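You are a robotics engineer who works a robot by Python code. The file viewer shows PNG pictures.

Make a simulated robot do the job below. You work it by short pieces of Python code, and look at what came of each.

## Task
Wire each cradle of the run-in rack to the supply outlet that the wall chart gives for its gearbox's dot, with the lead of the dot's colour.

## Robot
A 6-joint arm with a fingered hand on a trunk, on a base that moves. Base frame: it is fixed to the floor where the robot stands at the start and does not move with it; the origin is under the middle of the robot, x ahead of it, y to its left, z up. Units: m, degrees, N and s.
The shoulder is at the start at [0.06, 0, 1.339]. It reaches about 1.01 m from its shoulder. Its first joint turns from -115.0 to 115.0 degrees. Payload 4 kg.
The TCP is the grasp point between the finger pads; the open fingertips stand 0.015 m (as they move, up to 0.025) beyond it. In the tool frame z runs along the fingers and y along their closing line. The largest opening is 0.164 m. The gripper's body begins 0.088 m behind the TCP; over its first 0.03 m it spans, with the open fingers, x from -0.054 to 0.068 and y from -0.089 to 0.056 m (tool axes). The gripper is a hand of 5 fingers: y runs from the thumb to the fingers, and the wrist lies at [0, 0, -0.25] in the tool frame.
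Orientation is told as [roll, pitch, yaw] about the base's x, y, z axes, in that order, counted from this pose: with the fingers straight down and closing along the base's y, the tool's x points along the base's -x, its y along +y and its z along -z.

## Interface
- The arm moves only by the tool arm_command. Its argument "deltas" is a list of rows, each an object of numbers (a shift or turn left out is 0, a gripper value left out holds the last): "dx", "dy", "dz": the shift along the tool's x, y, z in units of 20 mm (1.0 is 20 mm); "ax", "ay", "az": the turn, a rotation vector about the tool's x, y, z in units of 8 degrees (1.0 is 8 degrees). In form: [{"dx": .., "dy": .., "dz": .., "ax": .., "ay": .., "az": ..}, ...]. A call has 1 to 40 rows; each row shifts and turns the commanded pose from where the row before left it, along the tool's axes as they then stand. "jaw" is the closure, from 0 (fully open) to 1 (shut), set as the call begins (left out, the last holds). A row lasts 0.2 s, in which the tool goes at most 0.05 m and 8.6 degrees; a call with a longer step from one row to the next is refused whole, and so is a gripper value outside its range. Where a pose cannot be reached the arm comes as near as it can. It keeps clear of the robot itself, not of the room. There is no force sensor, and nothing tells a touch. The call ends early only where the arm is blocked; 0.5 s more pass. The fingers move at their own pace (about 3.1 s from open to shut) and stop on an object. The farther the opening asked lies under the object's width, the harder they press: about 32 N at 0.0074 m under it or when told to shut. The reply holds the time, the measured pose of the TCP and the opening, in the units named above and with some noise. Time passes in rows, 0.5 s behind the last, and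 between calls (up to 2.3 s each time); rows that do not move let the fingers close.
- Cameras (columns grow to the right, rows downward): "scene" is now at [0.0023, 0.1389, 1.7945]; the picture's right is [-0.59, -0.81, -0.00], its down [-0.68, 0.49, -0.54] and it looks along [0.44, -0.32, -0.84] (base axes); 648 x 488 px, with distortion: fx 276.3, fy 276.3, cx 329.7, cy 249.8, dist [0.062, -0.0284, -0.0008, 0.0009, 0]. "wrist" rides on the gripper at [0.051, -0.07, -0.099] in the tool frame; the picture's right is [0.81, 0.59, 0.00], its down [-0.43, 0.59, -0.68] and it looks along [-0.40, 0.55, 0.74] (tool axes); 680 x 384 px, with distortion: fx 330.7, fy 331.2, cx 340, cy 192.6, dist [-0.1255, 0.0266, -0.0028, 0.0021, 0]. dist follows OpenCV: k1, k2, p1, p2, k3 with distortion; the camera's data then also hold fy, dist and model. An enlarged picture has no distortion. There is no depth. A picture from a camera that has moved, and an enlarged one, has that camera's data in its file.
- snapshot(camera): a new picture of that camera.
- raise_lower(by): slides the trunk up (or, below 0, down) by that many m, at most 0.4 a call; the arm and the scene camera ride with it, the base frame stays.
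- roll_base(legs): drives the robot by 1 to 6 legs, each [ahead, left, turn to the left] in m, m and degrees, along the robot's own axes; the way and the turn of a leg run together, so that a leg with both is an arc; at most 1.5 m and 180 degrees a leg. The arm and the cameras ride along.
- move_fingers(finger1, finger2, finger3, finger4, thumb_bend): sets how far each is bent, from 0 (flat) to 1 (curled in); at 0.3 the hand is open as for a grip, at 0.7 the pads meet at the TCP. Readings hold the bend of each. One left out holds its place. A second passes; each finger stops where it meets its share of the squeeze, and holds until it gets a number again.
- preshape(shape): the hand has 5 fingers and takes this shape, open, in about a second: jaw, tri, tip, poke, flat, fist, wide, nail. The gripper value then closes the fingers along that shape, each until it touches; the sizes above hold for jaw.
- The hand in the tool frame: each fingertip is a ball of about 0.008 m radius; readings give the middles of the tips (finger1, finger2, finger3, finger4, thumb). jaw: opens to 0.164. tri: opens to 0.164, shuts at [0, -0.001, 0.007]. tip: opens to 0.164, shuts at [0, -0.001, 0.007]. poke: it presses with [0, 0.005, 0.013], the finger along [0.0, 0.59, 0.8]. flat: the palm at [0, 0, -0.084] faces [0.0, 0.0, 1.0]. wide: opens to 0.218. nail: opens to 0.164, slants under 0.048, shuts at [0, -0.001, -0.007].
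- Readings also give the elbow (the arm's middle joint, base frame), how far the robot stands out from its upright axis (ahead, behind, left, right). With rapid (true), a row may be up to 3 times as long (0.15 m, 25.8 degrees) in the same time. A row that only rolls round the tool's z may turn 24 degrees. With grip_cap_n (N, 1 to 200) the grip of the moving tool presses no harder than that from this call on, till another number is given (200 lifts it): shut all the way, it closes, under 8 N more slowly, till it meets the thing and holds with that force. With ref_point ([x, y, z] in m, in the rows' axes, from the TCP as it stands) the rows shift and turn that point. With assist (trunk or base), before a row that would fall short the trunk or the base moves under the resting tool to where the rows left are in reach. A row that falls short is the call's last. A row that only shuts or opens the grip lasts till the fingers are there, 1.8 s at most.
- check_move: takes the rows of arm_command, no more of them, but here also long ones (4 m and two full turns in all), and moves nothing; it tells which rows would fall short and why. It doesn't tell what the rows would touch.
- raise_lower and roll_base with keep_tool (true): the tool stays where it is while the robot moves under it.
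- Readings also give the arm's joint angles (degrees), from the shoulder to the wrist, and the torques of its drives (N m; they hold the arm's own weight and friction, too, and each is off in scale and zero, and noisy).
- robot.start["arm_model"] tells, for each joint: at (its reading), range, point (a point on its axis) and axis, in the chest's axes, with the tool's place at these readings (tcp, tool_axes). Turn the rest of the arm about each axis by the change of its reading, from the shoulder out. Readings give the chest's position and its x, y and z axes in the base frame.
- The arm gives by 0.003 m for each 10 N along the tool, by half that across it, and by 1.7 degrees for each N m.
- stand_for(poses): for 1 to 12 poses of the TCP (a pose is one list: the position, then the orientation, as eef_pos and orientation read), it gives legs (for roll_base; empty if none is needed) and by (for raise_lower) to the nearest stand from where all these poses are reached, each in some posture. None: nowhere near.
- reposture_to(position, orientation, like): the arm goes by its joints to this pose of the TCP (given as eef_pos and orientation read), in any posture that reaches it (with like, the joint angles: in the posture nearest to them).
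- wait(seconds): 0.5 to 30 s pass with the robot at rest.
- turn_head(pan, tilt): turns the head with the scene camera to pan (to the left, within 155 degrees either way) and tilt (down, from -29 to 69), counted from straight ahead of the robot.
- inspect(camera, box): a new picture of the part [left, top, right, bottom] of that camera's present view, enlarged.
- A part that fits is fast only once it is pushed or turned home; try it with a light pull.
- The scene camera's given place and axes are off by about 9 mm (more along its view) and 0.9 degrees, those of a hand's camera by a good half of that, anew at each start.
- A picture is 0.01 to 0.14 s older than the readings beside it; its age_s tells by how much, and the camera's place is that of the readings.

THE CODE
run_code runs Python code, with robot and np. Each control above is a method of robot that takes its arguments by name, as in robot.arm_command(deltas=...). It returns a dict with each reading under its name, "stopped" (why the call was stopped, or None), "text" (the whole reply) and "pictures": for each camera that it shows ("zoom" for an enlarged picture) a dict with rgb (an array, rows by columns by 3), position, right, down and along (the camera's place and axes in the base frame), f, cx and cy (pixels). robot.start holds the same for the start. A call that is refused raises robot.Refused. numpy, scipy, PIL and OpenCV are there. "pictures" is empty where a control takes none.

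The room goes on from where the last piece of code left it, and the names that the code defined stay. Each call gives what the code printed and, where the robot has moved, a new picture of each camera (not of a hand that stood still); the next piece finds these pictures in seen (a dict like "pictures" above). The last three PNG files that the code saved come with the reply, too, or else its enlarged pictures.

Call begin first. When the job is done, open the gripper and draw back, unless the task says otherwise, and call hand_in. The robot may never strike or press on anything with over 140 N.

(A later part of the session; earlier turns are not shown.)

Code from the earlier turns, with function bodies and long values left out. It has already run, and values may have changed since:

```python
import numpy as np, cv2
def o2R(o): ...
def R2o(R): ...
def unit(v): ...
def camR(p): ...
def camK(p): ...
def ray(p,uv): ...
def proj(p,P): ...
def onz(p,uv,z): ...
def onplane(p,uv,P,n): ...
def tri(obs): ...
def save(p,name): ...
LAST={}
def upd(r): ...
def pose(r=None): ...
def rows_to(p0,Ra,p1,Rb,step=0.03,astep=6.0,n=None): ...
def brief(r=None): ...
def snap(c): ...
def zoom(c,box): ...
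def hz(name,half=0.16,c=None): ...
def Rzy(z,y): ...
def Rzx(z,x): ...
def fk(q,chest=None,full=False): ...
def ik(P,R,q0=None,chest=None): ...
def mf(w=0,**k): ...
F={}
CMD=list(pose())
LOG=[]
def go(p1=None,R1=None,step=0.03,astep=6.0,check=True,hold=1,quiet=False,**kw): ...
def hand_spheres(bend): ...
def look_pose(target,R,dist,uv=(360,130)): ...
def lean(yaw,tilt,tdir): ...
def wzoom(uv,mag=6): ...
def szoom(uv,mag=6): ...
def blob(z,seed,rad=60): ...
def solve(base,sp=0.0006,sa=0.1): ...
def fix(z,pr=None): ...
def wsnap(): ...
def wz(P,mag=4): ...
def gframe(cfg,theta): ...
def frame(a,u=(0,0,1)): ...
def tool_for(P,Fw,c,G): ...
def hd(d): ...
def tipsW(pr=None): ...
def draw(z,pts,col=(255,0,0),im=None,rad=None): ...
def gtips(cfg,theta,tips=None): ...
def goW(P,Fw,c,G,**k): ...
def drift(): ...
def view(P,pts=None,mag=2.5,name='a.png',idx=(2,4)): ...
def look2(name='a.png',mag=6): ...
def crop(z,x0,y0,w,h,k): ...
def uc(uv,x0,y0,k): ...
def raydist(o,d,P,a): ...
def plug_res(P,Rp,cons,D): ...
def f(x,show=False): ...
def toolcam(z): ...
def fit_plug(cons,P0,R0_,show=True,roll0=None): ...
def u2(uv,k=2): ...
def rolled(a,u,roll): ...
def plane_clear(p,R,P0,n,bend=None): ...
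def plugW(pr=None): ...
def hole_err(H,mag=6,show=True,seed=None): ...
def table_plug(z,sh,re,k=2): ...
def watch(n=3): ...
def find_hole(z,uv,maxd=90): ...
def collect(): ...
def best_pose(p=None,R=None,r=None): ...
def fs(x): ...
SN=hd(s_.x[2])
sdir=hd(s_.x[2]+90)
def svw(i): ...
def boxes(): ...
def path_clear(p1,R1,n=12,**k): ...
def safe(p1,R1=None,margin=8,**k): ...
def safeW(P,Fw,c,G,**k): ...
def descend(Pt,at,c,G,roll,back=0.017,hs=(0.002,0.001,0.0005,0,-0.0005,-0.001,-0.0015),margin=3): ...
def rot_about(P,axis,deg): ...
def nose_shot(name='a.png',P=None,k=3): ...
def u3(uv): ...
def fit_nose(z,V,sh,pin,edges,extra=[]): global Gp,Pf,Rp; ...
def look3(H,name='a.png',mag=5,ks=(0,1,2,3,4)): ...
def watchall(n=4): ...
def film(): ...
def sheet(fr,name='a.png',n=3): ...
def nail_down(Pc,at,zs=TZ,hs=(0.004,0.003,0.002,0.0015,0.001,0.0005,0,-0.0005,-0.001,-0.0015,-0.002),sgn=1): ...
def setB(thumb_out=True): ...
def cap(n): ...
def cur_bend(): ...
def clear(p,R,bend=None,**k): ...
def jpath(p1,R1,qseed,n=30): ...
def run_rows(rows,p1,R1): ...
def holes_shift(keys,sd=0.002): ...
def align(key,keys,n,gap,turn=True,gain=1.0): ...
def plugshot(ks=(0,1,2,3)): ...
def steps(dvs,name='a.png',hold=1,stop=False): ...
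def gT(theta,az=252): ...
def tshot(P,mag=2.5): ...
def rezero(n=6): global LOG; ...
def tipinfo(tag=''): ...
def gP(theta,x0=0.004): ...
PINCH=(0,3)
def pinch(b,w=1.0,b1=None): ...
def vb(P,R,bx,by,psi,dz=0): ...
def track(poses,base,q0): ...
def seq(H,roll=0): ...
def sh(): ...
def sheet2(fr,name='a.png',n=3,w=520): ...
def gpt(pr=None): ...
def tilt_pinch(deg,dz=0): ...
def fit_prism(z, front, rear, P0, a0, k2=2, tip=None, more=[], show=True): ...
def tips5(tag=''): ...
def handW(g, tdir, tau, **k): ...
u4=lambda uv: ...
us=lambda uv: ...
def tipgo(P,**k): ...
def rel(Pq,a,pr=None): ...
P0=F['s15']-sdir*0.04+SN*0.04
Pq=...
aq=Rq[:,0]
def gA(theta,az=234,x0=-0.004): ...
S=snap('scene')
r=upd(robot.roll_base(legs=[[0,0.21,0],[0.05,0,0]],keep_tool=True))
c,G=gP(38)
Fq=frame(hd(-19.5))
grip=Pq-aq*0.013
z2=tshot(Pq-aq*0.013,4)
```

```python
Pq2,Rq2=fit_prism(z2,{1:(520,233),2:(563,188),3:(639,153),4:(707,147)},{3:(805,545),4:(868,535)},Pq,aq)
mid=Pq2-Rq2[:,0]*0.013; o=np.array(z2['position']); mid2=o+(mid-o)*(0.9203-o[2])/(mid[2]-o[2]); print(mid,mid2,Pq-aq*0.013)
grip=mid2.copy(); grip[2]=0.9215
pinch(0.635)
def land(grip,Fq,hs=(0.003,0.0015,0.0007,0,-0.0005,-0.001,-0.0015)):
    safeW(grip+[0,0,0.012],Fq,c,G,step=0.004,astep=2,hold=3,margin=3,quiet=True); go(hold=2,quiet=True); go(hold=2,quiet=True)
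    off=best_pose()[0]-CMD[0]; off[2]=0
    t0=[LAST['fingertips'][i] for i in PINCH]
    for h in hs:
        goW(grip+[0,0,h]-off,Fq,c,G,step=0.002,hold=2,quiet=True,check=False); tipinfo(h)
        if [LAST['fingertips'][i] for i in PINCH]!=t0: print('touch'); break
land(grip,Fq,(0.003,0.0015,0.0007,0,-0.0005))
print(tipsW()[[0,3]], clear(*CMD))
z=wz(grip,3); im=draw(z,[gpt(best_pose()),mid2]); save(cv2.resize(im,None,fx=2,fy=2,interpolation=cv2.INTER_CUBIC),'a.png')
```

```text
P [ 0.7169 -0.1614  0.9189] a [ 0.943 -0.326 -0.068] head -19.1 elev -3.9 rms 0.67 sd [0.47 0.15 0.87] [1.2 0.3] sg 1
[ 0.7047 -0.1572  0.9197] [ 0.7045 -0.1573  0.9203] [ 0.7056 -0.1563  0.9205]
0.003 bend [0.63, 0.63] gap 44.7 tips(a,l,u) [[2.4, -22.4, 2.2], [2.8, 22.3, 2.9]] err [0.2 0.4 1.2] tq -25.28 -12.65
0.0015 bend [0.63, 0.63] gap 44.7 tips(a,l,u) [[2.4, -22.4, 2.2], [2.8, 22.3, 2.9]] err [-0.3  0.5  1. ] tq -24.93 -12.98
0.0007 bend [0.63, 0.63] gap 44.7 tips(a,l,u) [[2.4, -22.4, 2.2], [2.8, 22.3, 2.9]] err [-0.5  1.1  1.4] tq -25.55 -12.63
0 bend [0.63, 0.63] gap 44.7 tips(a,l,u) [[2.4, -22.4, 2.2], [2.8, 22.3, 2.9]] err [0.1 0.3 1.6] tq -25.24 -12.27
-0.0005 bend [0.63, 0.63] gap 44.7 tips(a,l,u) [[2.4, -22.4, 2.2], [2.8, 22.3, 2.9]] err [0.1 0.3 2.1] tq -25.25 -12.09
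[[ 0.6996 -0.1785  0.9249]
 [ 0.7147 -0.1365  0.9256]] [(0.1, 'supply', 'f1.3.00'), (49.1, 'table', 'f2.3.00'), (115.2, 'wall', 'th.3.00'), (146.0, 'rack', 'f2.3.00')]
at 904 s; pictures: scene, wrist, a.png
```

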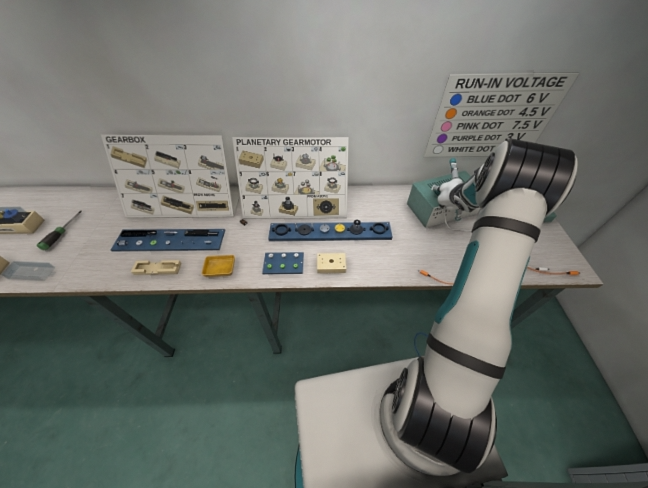

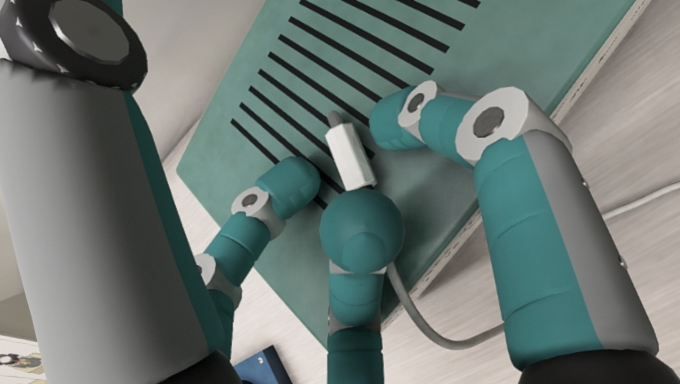

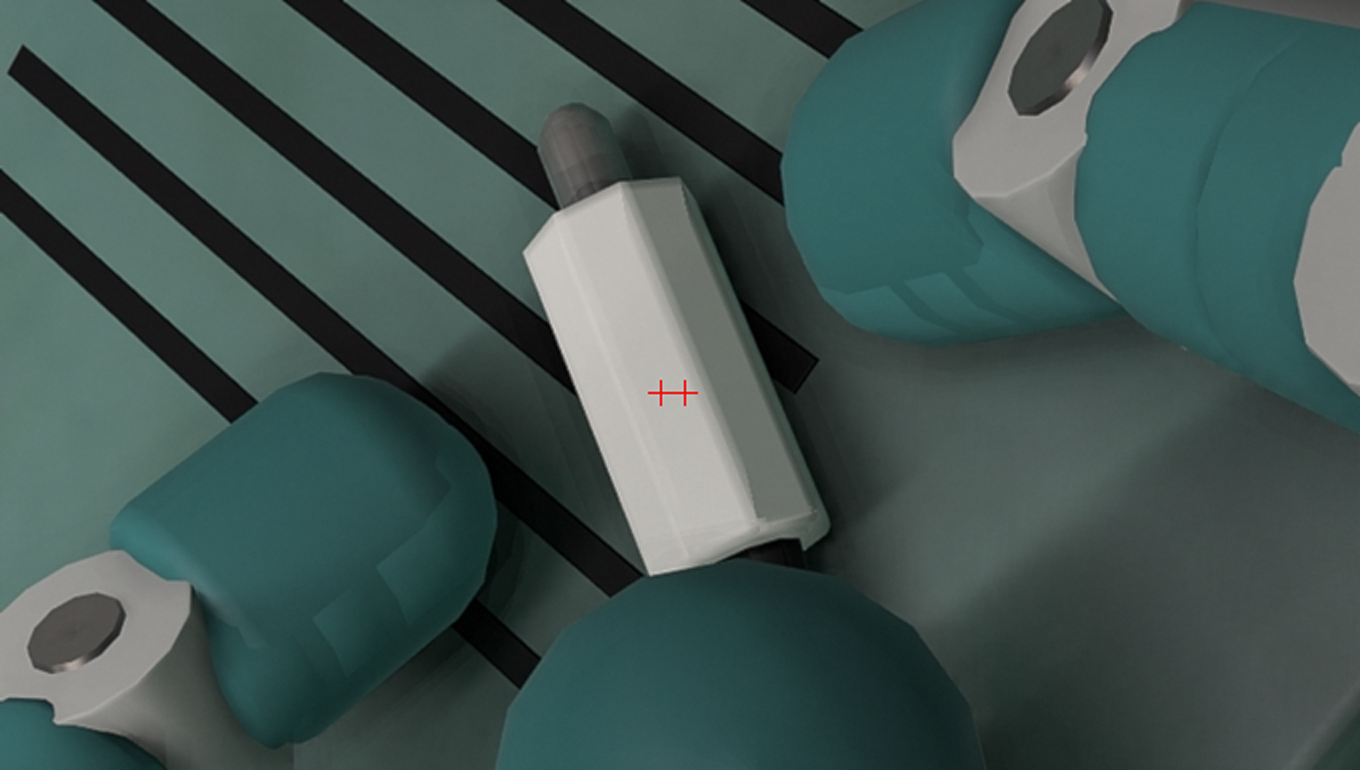

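```python
fr=[]
cap(12); pinch(0.66,0.5); tipinfo(); 
t0=[LAST['fingertips'][i] for i in PINCH]
for i in range(4):
    go(CMD[0]-[0,0,0.0006],step=0.002,hold=2,quiet=True,check=False); tipinfo(i); zt=tipsW()[[0,3],2]; print(zt)
    if [LAST['fingertips'][i] for i in PINCH]!=t0 or zt.mean()<0.9221: break
fr.append(sh())
for b in (0.675,0.69):
    pinch(b,0.5); tipinfo(b); fr.append(sh())
for dz in (0.003,0.005,0.005):
    go(CMD[0]+[0,0,dz],step=0.003,quiet=True); tipinfo(dz); fr.append(sh())
sheet2(fr)
```

```text
bend [0.66, 0.66] gap 31.0 tips(a,l,u) [[1.7, -15.7, 1.1], [1.6, 15.3, 0.8]] err [0.1 0.3 2.1] tq -25.5 -11.97
0 bend [0.66, 0.66] gap 31.0 tips(a,l,u) [[1.7, -15.7, 1.1], [1.6, 15.3, 0.8]] err [0.1 0.3 2.7] tq -26.04 -11.88
[0.9236 0.9234]
1 bend [0.66, 0.66] gap 31.0 tips(a,l,u) [[0.3, -15.7, 1.7], [1.6, 15.3, 0.8]] err [-0.1  0.7  3.1] tq -24.94 -12.03
[0.9241 0.9233]
0.675 bend [0.67, 0.67] gap 28.2 tips(a,l,u) [[-0.1, -13.2, 0.3], [0.7, 15.0, -0.2]] err [-0.4  0.4  3.6] tq -23.96 -10.43
0.69 bend [0.67, 0.67] gap 23.0 tips(a,l,u) [[0.5, -11.1, -1.4], [0.5, 11.9, -1.0]] err [-0.3  0.1  3. ] tq -21.61 -8.79
0.003 bend [0.67, 0.67] gap 22.9 tips(a,l,u) [[-0.2, -11.0, -2.7], [0.6, 11.9, -0.6]] err [-1.2  0.5  2.1] tq -24.4 -10.39
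0.005 bend [0.67, 0.69] gap 23.6 tips(a,l,u) [[-3.0, -12.7, -5.4], [-1.2, 10.9, -1.7]] err [-1.5  1.2  0.5] tq -25.66 -12.52
0.005 bend [0.67, 0.69] gap 23.9 tips(a,l,u) [[-3.4, -14.6, -5.7], [-0.4, 9.3, -0.6]] err [0.2 1.3 0.7] tq -25.57 -11.62
at 914 s; pictures: scene, wrist, a.png
```

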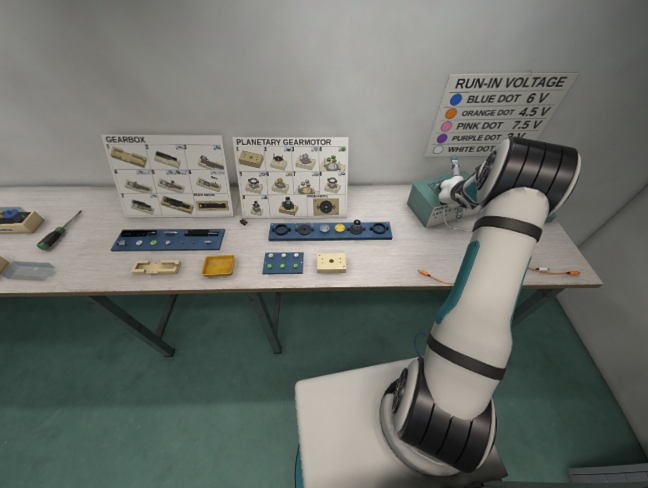

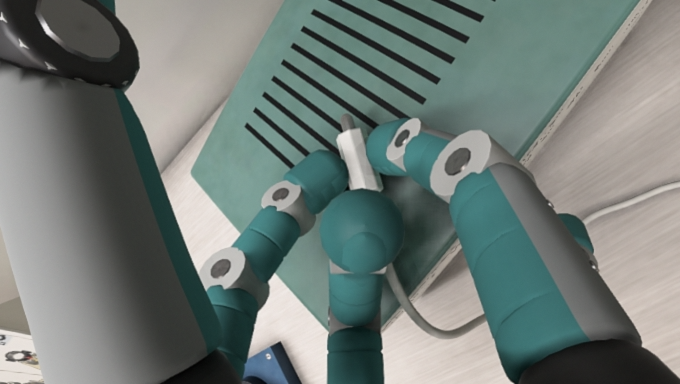

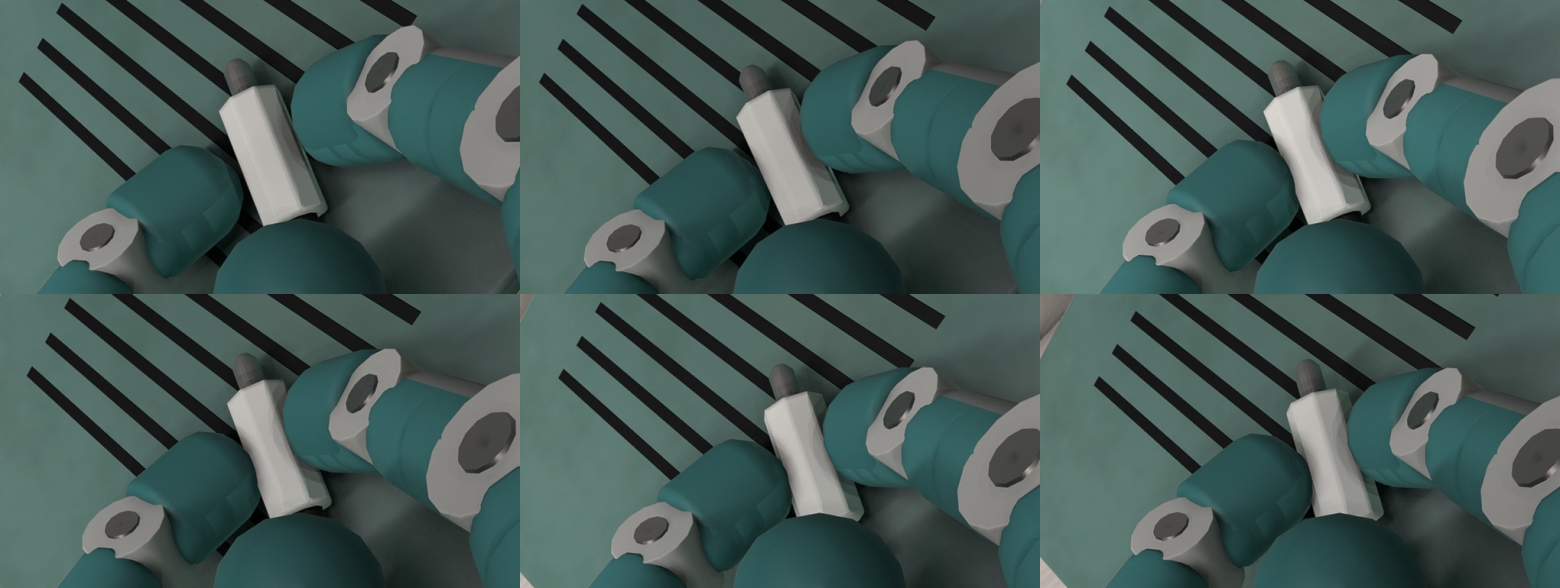

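```python
fr=[]
g=gpt(); c,G=gP(38)
p1,R1=tool_for(g+[0,0,0.015]-hd(-19.5)*0.02,frame(unit(hd(-19.5)+[0,0,-0.25])),c,G)
print([clear(p1,R1,bend=[0.675,b,1.0,0.675,0.15])[0] for b in (0.2,0.35,0.45,0.55,0.62,0.68)])
safe(p1,R1,step=0.004,astep=2,margin=3,quiet=True); tips5(); fr.append(sh())
cap(18); tips5('cap')
for b in (0.6,0.65):
    upd(robot.move_fingers(finger2=b)); upd(robot.wait(seconds=2.5 if b==0.6 else 0.5)); tips5(b); fr.append(sh())
sheet2(fr)
```

```text
[(24.7, 'supply', 'f1.3.00'), (24.7, 'supply', 'f1.3.00'), (11.0, 'supply', 'f2.3.00'), (3.5, 'supply', 'f2.3.00'), (10.2, 'supply', 'f2.3.00'), (16.2, 'supply', 'f2.3.00')]
 [0.67, 0.2, 1.0, 0.69, 0.25] [[-3.4, -14.6, -5.7], [-58.3, -59.6, -63.4], [-34.7, -11.5, 43.1], [-0.4, 9.3, -0.6], [56.5, 0.4, 96.6]] err [-1.2 -0.9  1.4] tq -25.65 -13.79
cap [0.7, 0.2, 1.0, 0.69, 0.25] [[-4.8, -9.9, -5.8], [-58.3, -59.6, -63.4], [-34.7, -11.5, 43.1], [-0.7, 8.9, -0.4], [56.5, 0.4, 96.6]] err [-1.1 -0.8  1.6] tq -24.94 -13.18
0.6 [0.7, 0.6, 1.0, 0.69, 0.29] [[-6.1, -9.9, -6.4], [-16.2, -17.5, -21.4], [-34.7, -11.5, 43.1], [-1.5, 10.2, 0.4], [56.3, -0.5, 94.2]] err [-1.2 -0.9  1.5] tq -25.16 -13.37
0.65 [0.7, 0.63, 1.0, 0.69, 0.29] [[-6.3, -8.2, -6.6], [-12.5, -12.3, -16.9], [-34.7, -11.5, 43.1], [-1.5, 10.2, 0.4], [56.3, -0.5, 94.2]] err [-1.2 -0.8  1.5] tq -25.25 -12.44
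at 922 s; pictures: scene, wrist, a.png
```

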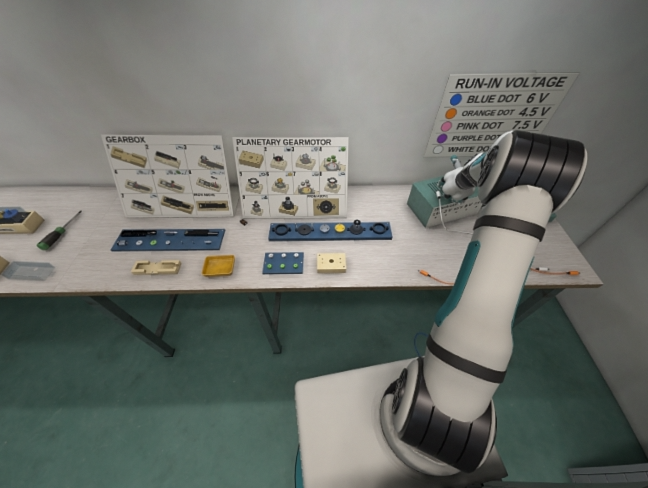

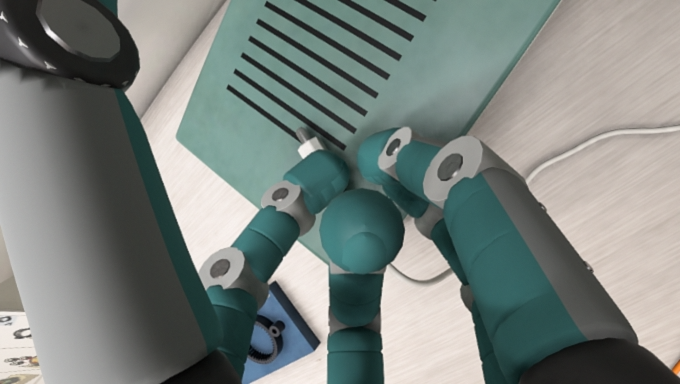

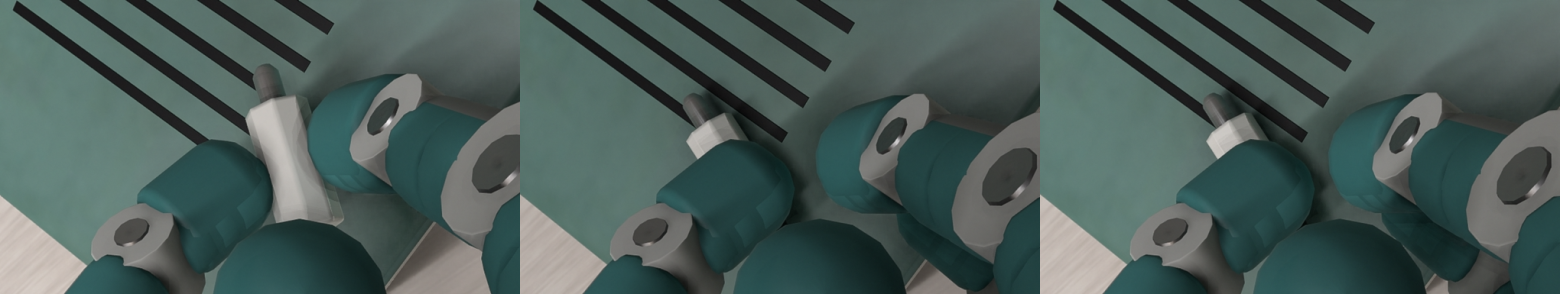

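```python
mf(1,f1=0.55,f2=0.58,f4=0.55)
go(CMD[0]+[0,0,0.005],hold=3,quiet=True); go(hold=2,quiet=True); go(hold=2,quiet=True)
zz=fix(wzoom((325,165),4)); save(cv2.resize(zz['rgb'],None,fx=2,fy=2,interpolation=cv2.INTER_CUBIC),'a.png')
S=snap('scene'); s=szoom(proj(S,gpt()),6); save(cv2.resize(s['rgb'][120:380,150:470],None,fx=3,fy=3,interpolation=cv2.INTER_CUBIC),'b.png')
```

```text
{'f1': 0.55, 'f2': 0.58, 'f4': 0.55} -> [0.55, 0.57, 1.0, 0.55, 0.29] [[0.0363, -0.0124, 0.0056], [0.0196, 0.0279, 0.0065], [0.0115, -0.0166, -0.0471], [-0.0361, -0.0117, 0.006], [0.0005, -0.1129, -0.0068]] 0.0941
at 927 s; pictures: scene, wrist, a.png, b.png
```

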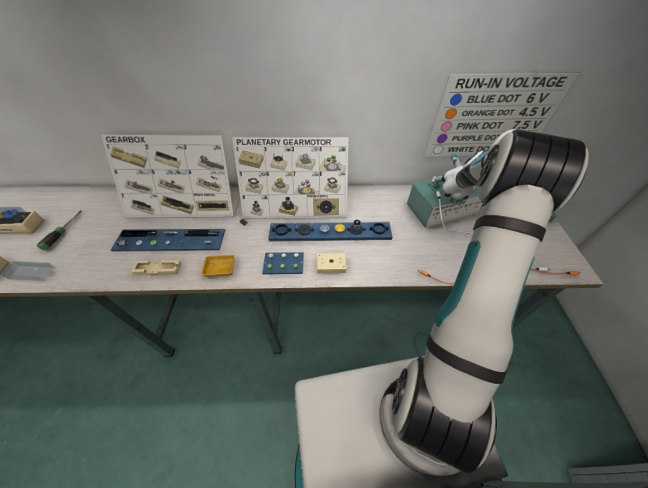

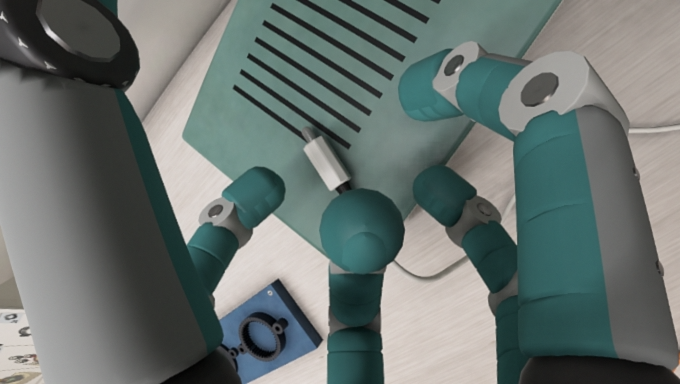

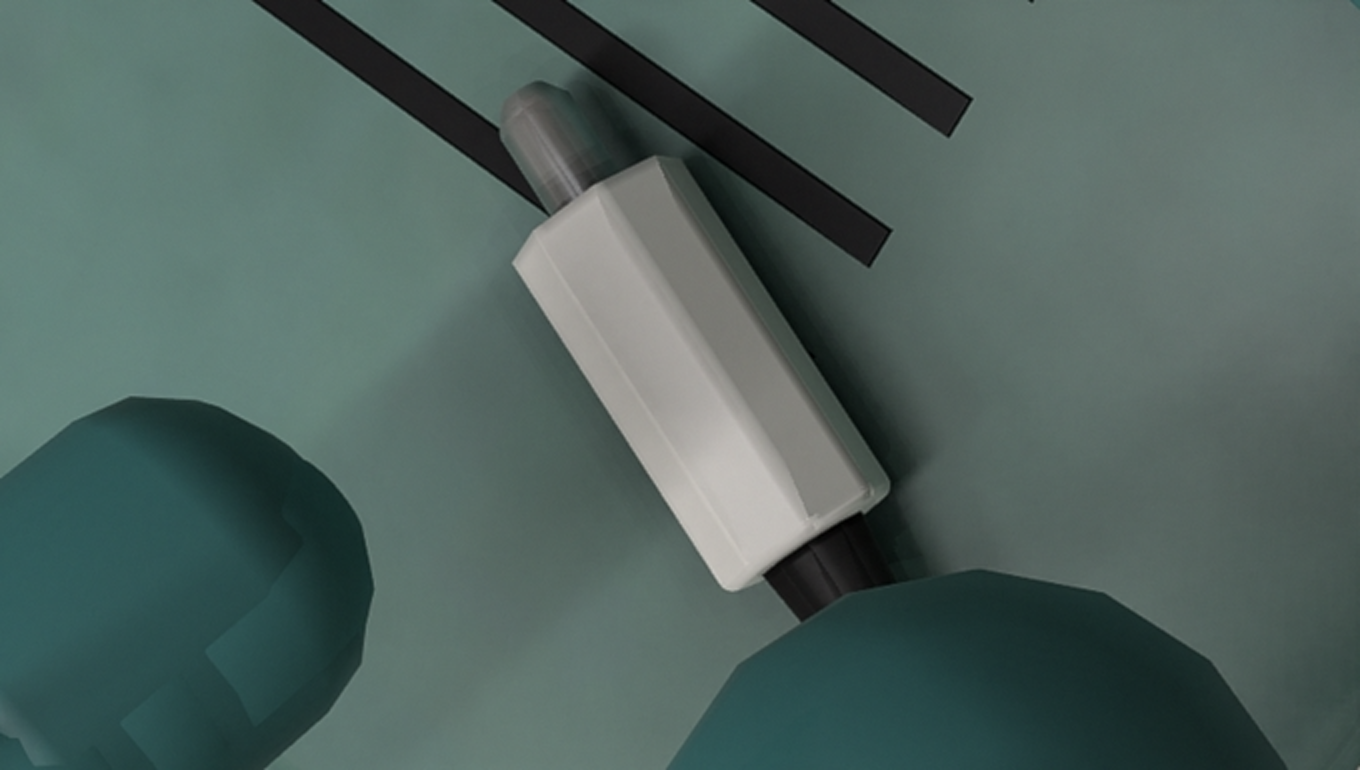

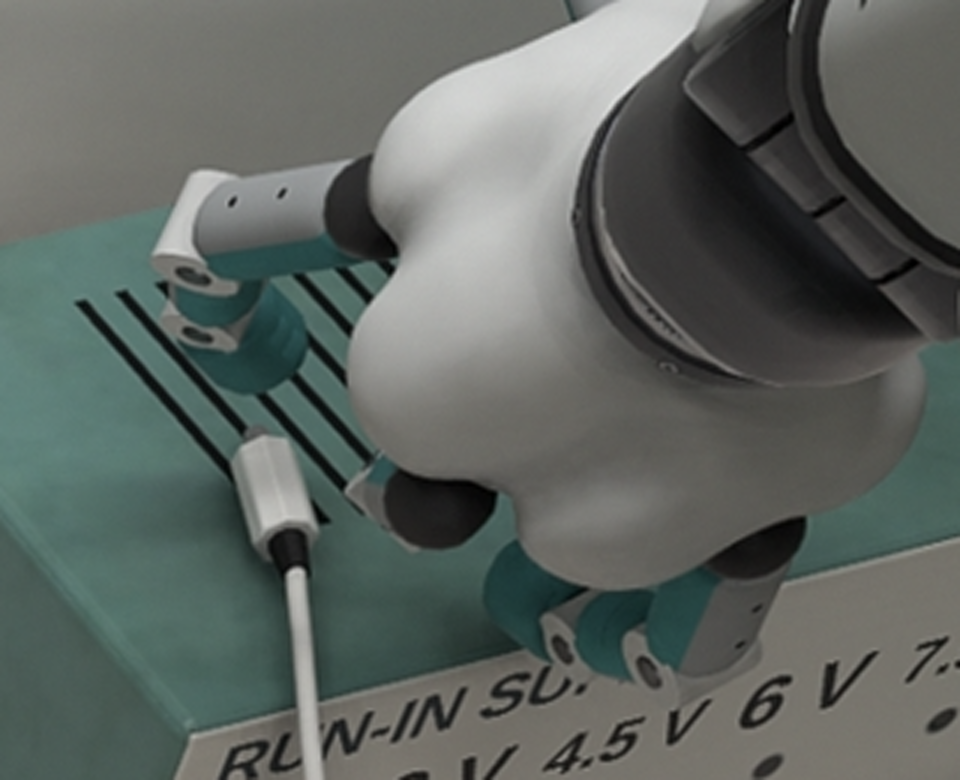

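```python
Pq,Rq=fit_prism(zz,{0:(512,263),1:(532,233),2:(594,186),3:(657,155),4:(680,158)},{0:(722,586),2:(812,518),3:(869,486),4:(890,484)},P0+SN*0.02,hd(-10))
aq=Rq[:,0].copy(); mid=Pq-aq*0.013; o=np.array(zz['position']); mid=o+(mid-o)*(0.9200-o[2])/(mid[2]-o[2]); aq[2]=0; aq=unit(aq)
print(mid,(mid-F['s15'])@SN,(mid-F['s15'])@sdir)
PINCH=(1,3)
def pinch(b,w=1.0,b1=None):
    upd(robot.move_fingers(finger2=b if b1 is None else b1,finger4=b))
    if w: upd(robot.wait(seconds=w))
def gM(theta): return gA(theta,306)
c,G=gM(55); grip=mid.copy(); grip[2]=0.9235; Fq=frame(aq)
print(clear(*tool_for(grip,Fq,c,G),bend=[0.55,0.635,1,0.635,0.15]),ik(*tool_for(grip,Fq,c,G)))
go(CMD[0]+[0,0,0.01],quiet=True); pinch(0.635)
safeW(grip+[0,0,0.025],Fq,c,G,step=0.008,astep=3,hold=2)
land(grip,Fq,(0.003,0.0015,0.0005))
print(tipsW()[[1,3]])
z=wz(grip,3); im=draw(z,[gpt(best_pose()),mid]); save(cv2.resize(im,None,fx=2,fy=2,interpolation=cv2.INTER_CUBIC),'a.png')
```

```text
P [ 0.7148 -0.1314  0.9178] a [ 0.975 -0.22  -0.019] head -12.7 elev -1.1 rms 1.0 sd [0.2  0.23 0.63] [1.  0.4] sg 1
[ 0.7016 -0.1292  0.92  ] 0.051085257327327646 -0.017804270681223824
[(-1.1, 'supply', 'f2.3.00'), (107.5, 'wall', 'th.3.00'), (112.9, 'table', 'f2.3.00'), (147.4, 'tray', 'f4.2.00')] (array([32.8, 48.4,  0. , 78.1, 30.5, 23. , 98.9]), 0.0)
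t 932.8 err mm [2.  0.5 1.7] deg [-0.04  0.12 -0.08] q [32.6, 45.7, 0.0, 78.3, 27.5, 25.0, 102.3] chest [-0.0347, 0.2472, 1.141]
0.003 bend [0.63, 0.63] gap 42.9 tips(a,l,u) [[-1.9, -21.4, -2.3], [-3.0, 21.5, -1.6]] err [0.3 0.  3.3] tq -25.48 -13.58
0.0015 bend [0.63, 0.63] gap 42.9 tips(a,l,u) [[-1.9, -21.4, -2.3], [-3.0, 21.5, -1.6]] err [0.  1.  1.6] tq -26.3 -12.75
0.0005 bend [0.63, 0.63] gap 42.9 tips(a,l,u) [[-1.9, -21.4, -2.3], [-3.0, 21.5, -1.6]] err [-0.2  1.   2.4] tq -26.26 -13.89
[[ 0.6954 -0.1488  0.9241]
 [ 0.7037 -0.1068  0.9249]]
at 939 s; pictures: scene, wrist, a.png
```

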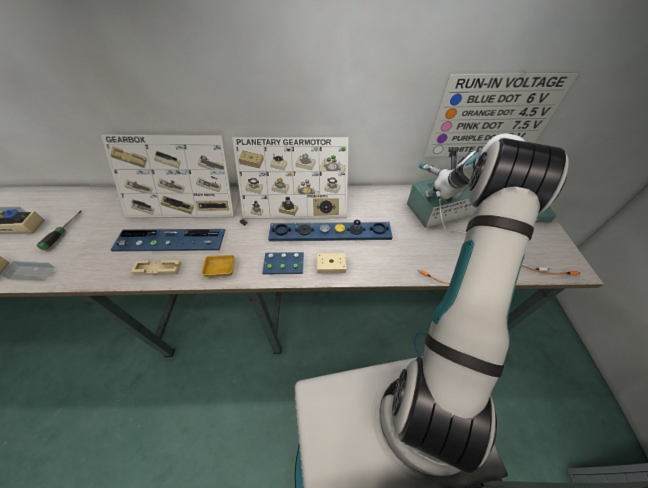

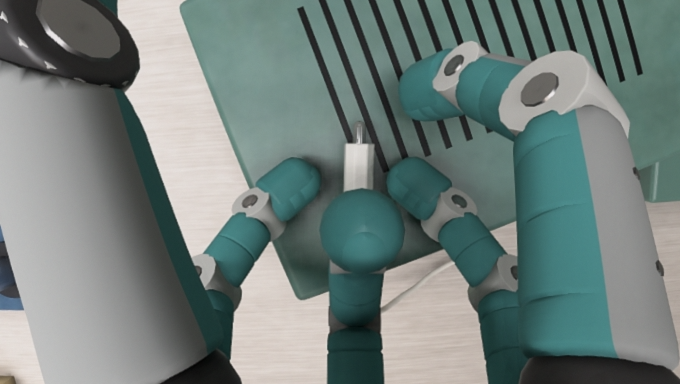

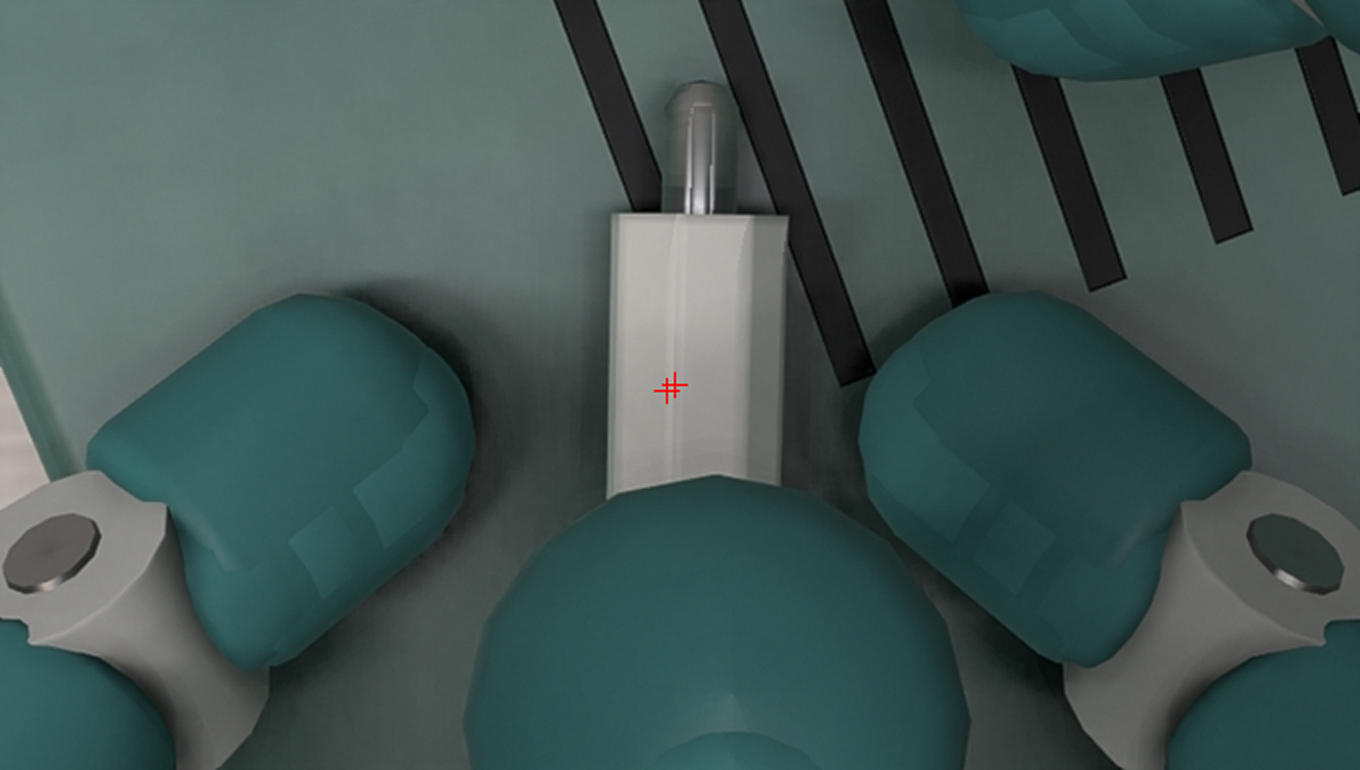

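```python
fr=[]
cap(10)
go(CMD[0]-np.cross([0,0,1],aq)*0.0015,quiet=True)
pinch(0.66,0.5); go(CMD[0]-[0,0,0.002],step=0.002,hold=2,quiet=True,check=False); tipinfo(); print(tipsW()[[1,3],2])
pinch(0.675,0.5); tipinfo(); pinch(0.685,0.5); tipinfo(); fr.append(sh())
g=gpt(); tgt=F['s15']-sdir*0.025+SN*0.027; tgt[2]=g[2]+0.0015
goW(g+[0,0,0.0015],Fq,c,G,step=0.002,quiet=True,check=False)
goW(tgt,frame(SN),c,G,step=0.002,astep=1.5,hold=2,quiet=True,check=False); tipinfo(); fr.append(sh())
pinch(0.66,0.5); pinch(0.63,0.5); fr.append(sh())
sheet2(fr)
```

```text
bend [0.66, 0.66] gap 31.3 tips(a,l,u) [[-0.7, -14.8, -0.9], [-0.7, 16.5, -0.4]] err [ 0.8 -0.3  1.6] tq -26.55 -12.65
[0.923  0.9235]
 bend [0.67, 0.67] gap 27.9 tips(a,l,u) [[0.6, -13.8, 0.2], [-0.3, 14.0, -1.4]] err [ 0.9 -0.3  1.6] tq -26.36 -13.3
 bend [0.68, 0.67] gap 24.9 tips(a,l,u) [[0.7, -12.2, 0.4], [0.7, 12.6, 0.0]] err [ 0.9 -0.3  1.7] tq -26.07 -13.68
 bend [0.69, 0.68] gap 21.6 tips(a,l,u) [[-2.5, -10.0, -0.8], [1.4, 11.6, 0.8]] err [ 0.4 -0.4  1.4] tq -25.9 -13.1
at 953 s; pictures: scene, wrist, a.png
```

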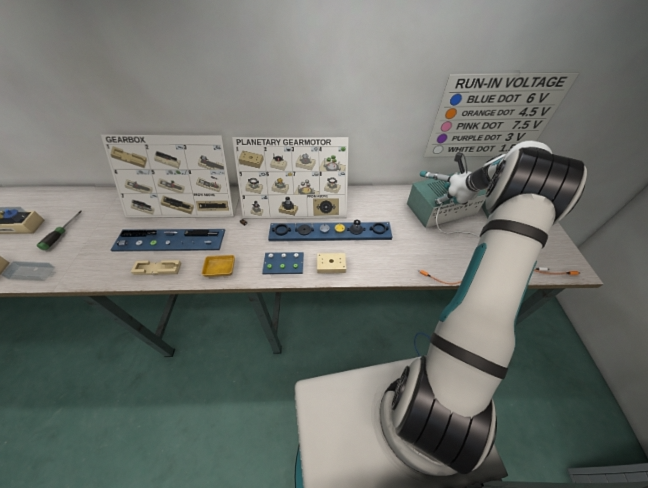

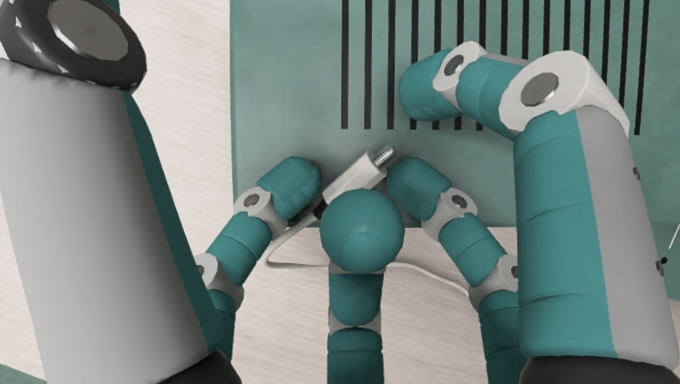

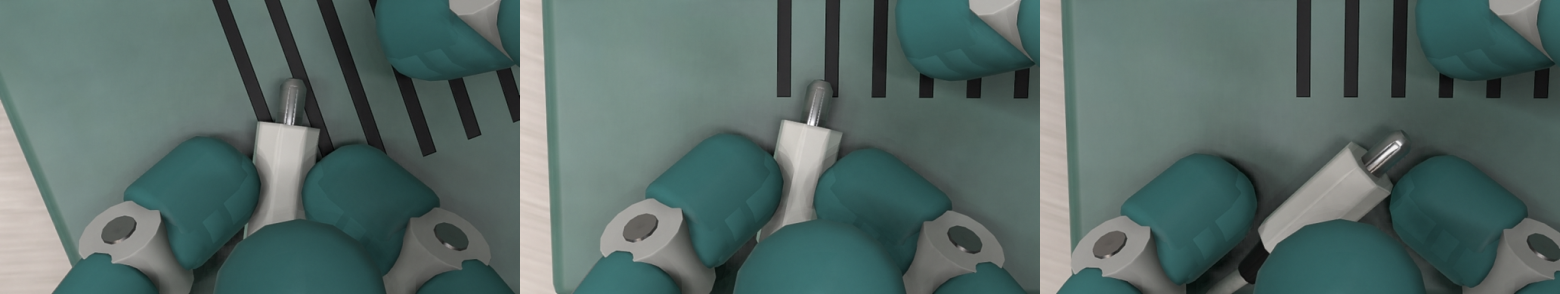

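```python
go(hold=2,quiet=True)
zz=fix(wzoom((355,180),4)); save(cv2.resize(zz['rgb'],None,fx=2,fy=2,interpolation=cv2.INTER_CUBIC),'a.png')
S=snap('scene'); s=szoom(proj(S,gpt()+[-0.05,-0.03,-0.06]),4); save(cv2.resize(s['rgb'],None,fx=2,fy=2,interpolation=cv2.INTER_CUBIC),'b.png')
```

```text
at 954 s; pictures: scene, wrist, a.png, b.png
```

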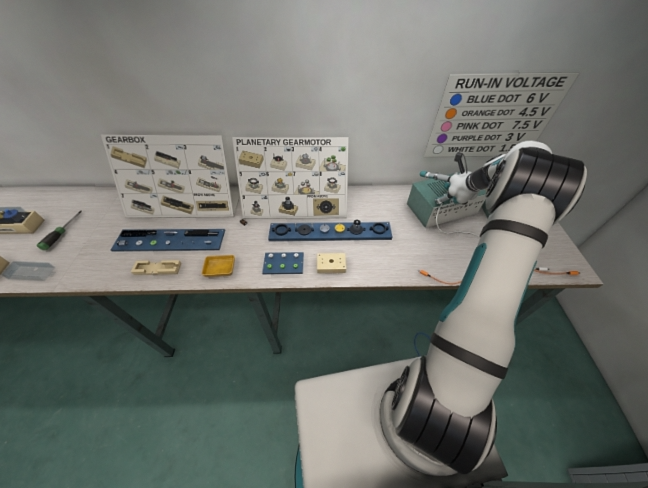

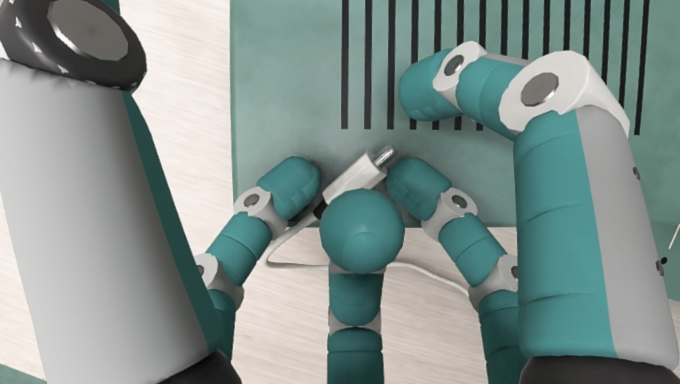

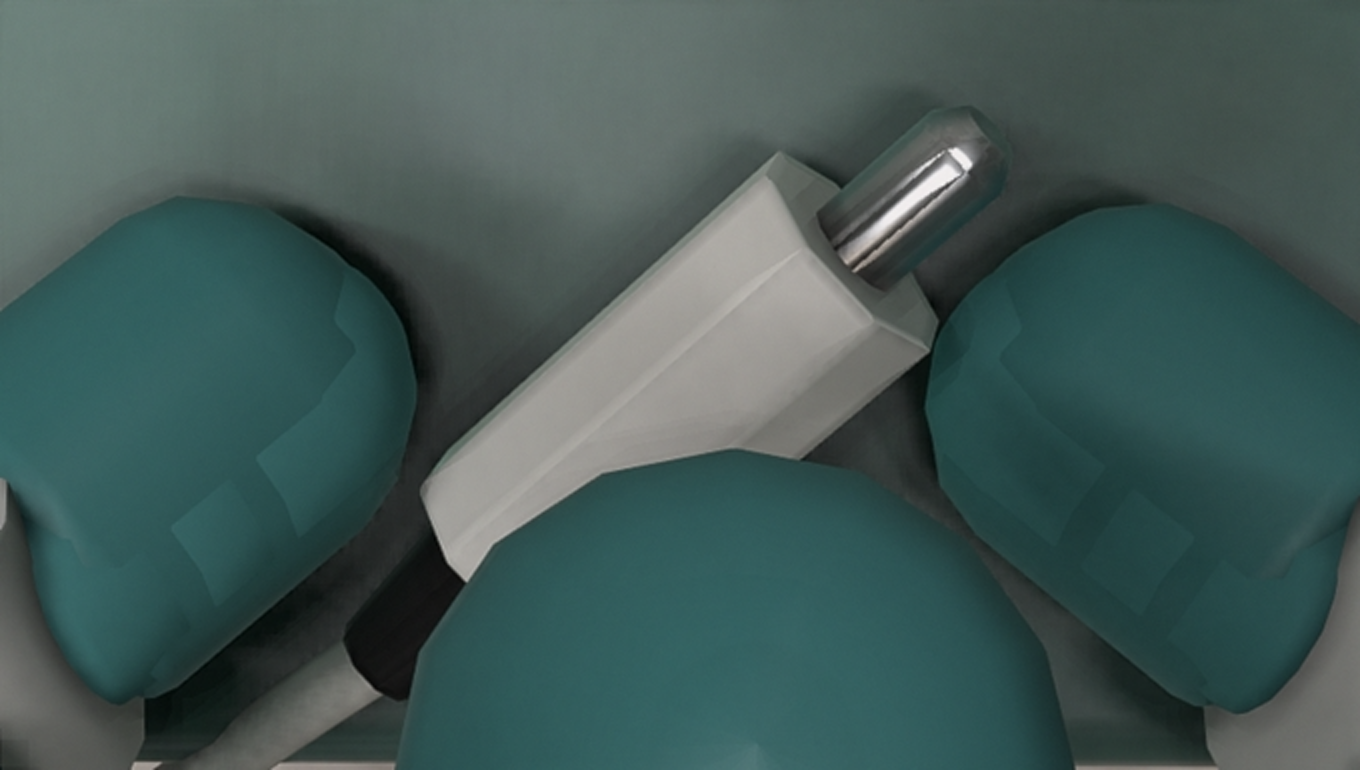

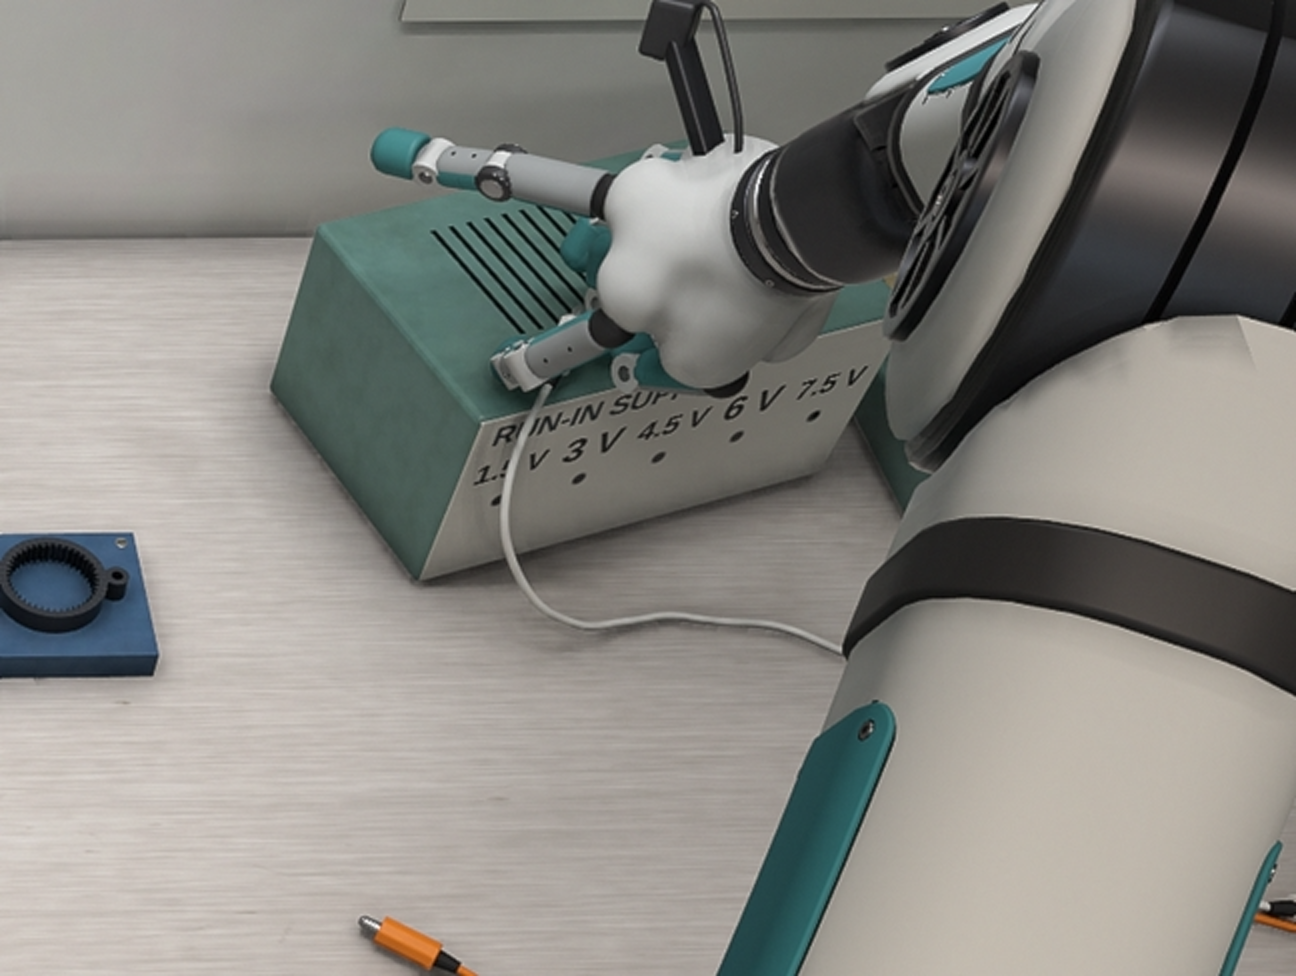

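```python
Pq,Rq=fit_prism(zz,{0:(779,152),1:(767,177),2:(801,249),3:(874,321),4:(931,352),5:(938,318)},{1:(421,492),2:(448,562)},gpt()+hd(-38)*0.013,hd(-38))
aq=Rq[:,0]; re_=Pq-aq*0.026; print('rear',re_,(re_-F['s15'])@SN,(re_-F['s15'])@sdir); rel(Pq,aq)
for th_ in (50,42,35):
    c_,G_=gM(th_); gp_=Pq-aq*0.015; gp_[2]=0.9245; pr=tool_for(gp_,frame(aq),c_,G_)
    ps=[tool_for(gp_,frame(hd(h)),*gM(55)) for h in (8,-10,-25,-38)]+[tool_for(gp_,frame(aq),*gM(t)) for t in (70,60,th_)]
    print(th_,clear(*pr,bend=[0.62,0.64,1,0.64,0.15])[:2],track(ps,LAST['robot x, y, heading'],LAST['joint angles'])[2:])
```

```text
P [ 0.685  -0.1488  0.9273] a [ 0.749 -0.573  0.331] head -37.4 elev 19.4 rms 0.62 sd [0.04 0.05 0.45] [0.4 0.2] sg 1
rear [ 0.6655 -0.1339  0.9187] 0.0147314902187355 -0.016957275318982078
   f1 along 30.4 left/up [8.1 9.2] perp 12.2 z 0.946
   f2 along 1.5 left/up [-13.4  -4.9] perp 14.2 z 0.9232
   f3 along 1.5 left/up [-4.5 58.3] perp 58.5 z 0.9828
   f4 along -26.4 left/up [16.3  4.9] perp 17.0 z 0.9231
   th along 12.7 left/up [100.8  64.9] perp 119.9 z 0.9927
50 [(-0.5, 'supply', 'f2.3.00'), (113.5, 'table', 'f2.3.00')] [([32, 45, 0, 85, 15, 16, 123], 0.0), ([29, 45, 0, 85, -18, 17, 168], 0.0), ([30, 44, 0, 88, -22, 10, 172], 1.15), ([29, 43, 0, 96, 41, -10, 109], 0.0), ([28, 44, 0, 100, 19, -25, 132], 0.0)]
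42 [(-0.6, 'supply', 'f2.3.00'), (108.2, 'table', 'f3.1.00')] [([32, 45, 0, 85, 15, 16, 123], 0.0), ([29, 45, 0, 85, -18, 17, 168], 0.0), ([30, 44, 0, 88, -22, 10, 172], 1.15), ([29, 43, 0, 96, 41, -10, 109], 0.0), ([28, 47, 0, 103, 14, -37, 136], 0.0)]
35 [(-1.3, 'supply', 'f4.2.00'), (100.1, 'table', 'f3.0.00')] [([32, 45, 0, 85, 15, 16, 123], 0.0), ([29, 45, 0, 85, -18, 17, 168], 0.0), ([30, 44, 0, 88, -22, 10, 172], 1.15), ([29, 43, 0, 96, 41, -10, 109], 0.0), ([28, 50, 0, 103, 13, -48, 138], 0.0)]
at 954 s; pictures: none, as the robot has not moved
```

```python
fr=[]
for b in (0.61,0.585,0.55):
    upd(robot.move_fingers(finger2=b)); upd(robot.wait(seconds=0.5)); fr.append(sh())
sheet2(fr)
```

```text
at 959 s; pictures: scene, wrist, a.png
```

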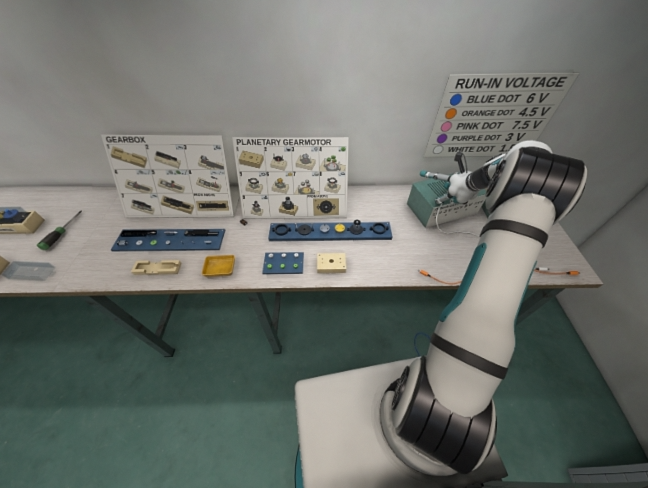

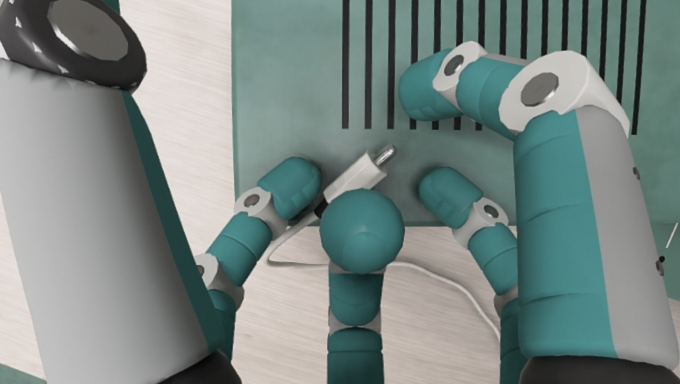

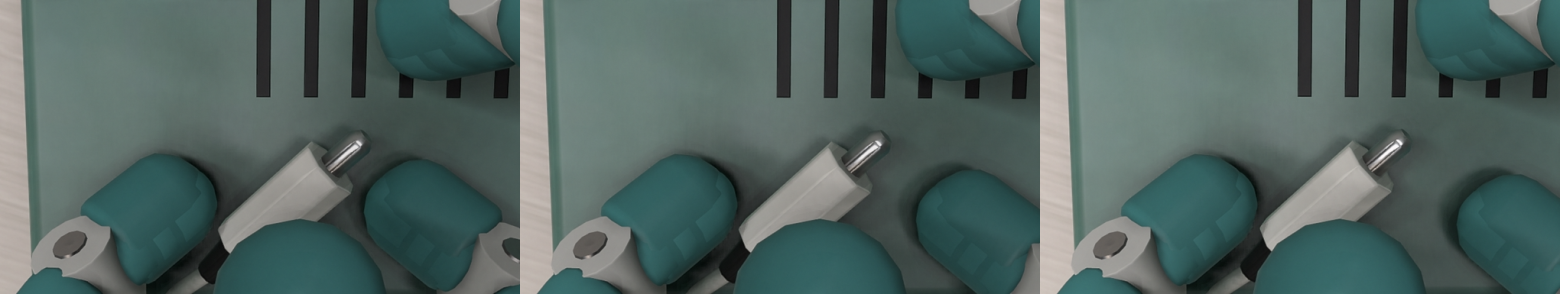

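```python
go(CMD[0]+[0,0,0.035],step=0.006,quiet=True); cap(20); mf(1,f2=0.6,f4=0.6,f1=0.55)
c,G=gM(40); Fq=frame(aq); grip=Pq-aq*0.015; grip[2]=0.9235
p1,R1=tool_for(grip+[0,0,0.035],Fq,c,G)
rows,Ps=jpath(p1,R1,[28,47,0,103,14,-37,136],n=30)
print(min((P+R@c)[2] for P,R in Ps))
run_rows(rows,p1,R1)
safeW(grip+[0,0,0.018],Fq,c,G,step=0.005,hold=3); go(hold=2,quiet=True); go(hold=2,quiet=True)
z2=tshot(Pq-aq*0.01,4)
```

```text
{'f2': 0.6, 'f4': 0.6, 'f1': 0.55} -> [0.55, 0.6, 1.0, 0.6, 0.19] [[0.0363, -0.0124, 0.0056], [0.0163, 0.0228, 0.0074], [0.0115, -0.0166, -0.0471], [-0.0262, -0.0076, 0.0072], [0.0001, -0.1137, -0.0072]] 0.0946
[38.7 48.2  0.  72.9 40.2 40.8 69.8] [ 27.9  42.9   0.  104.5  14.7 -37.5 135.7] (-11.8, 'supply', 'f4.3.00')
0.9185533572550968
[27.7, 42.5, 0.0, 104.7, 14.9, -37.4, 135.4] [1.1 0.3 1.3] [-0.1 -0.   0.2]
t 970.9 err mm [-0.6 -0.8  1.7] deg [-0.11  0.07  0.24] q [27.8, 44.6, 0.0, 104.2, 14.3, -38.9, 136.1] chest [-0.0349, 0.2475, 1.141]
at 972 s; pictures: scene, wrist, a.png
```

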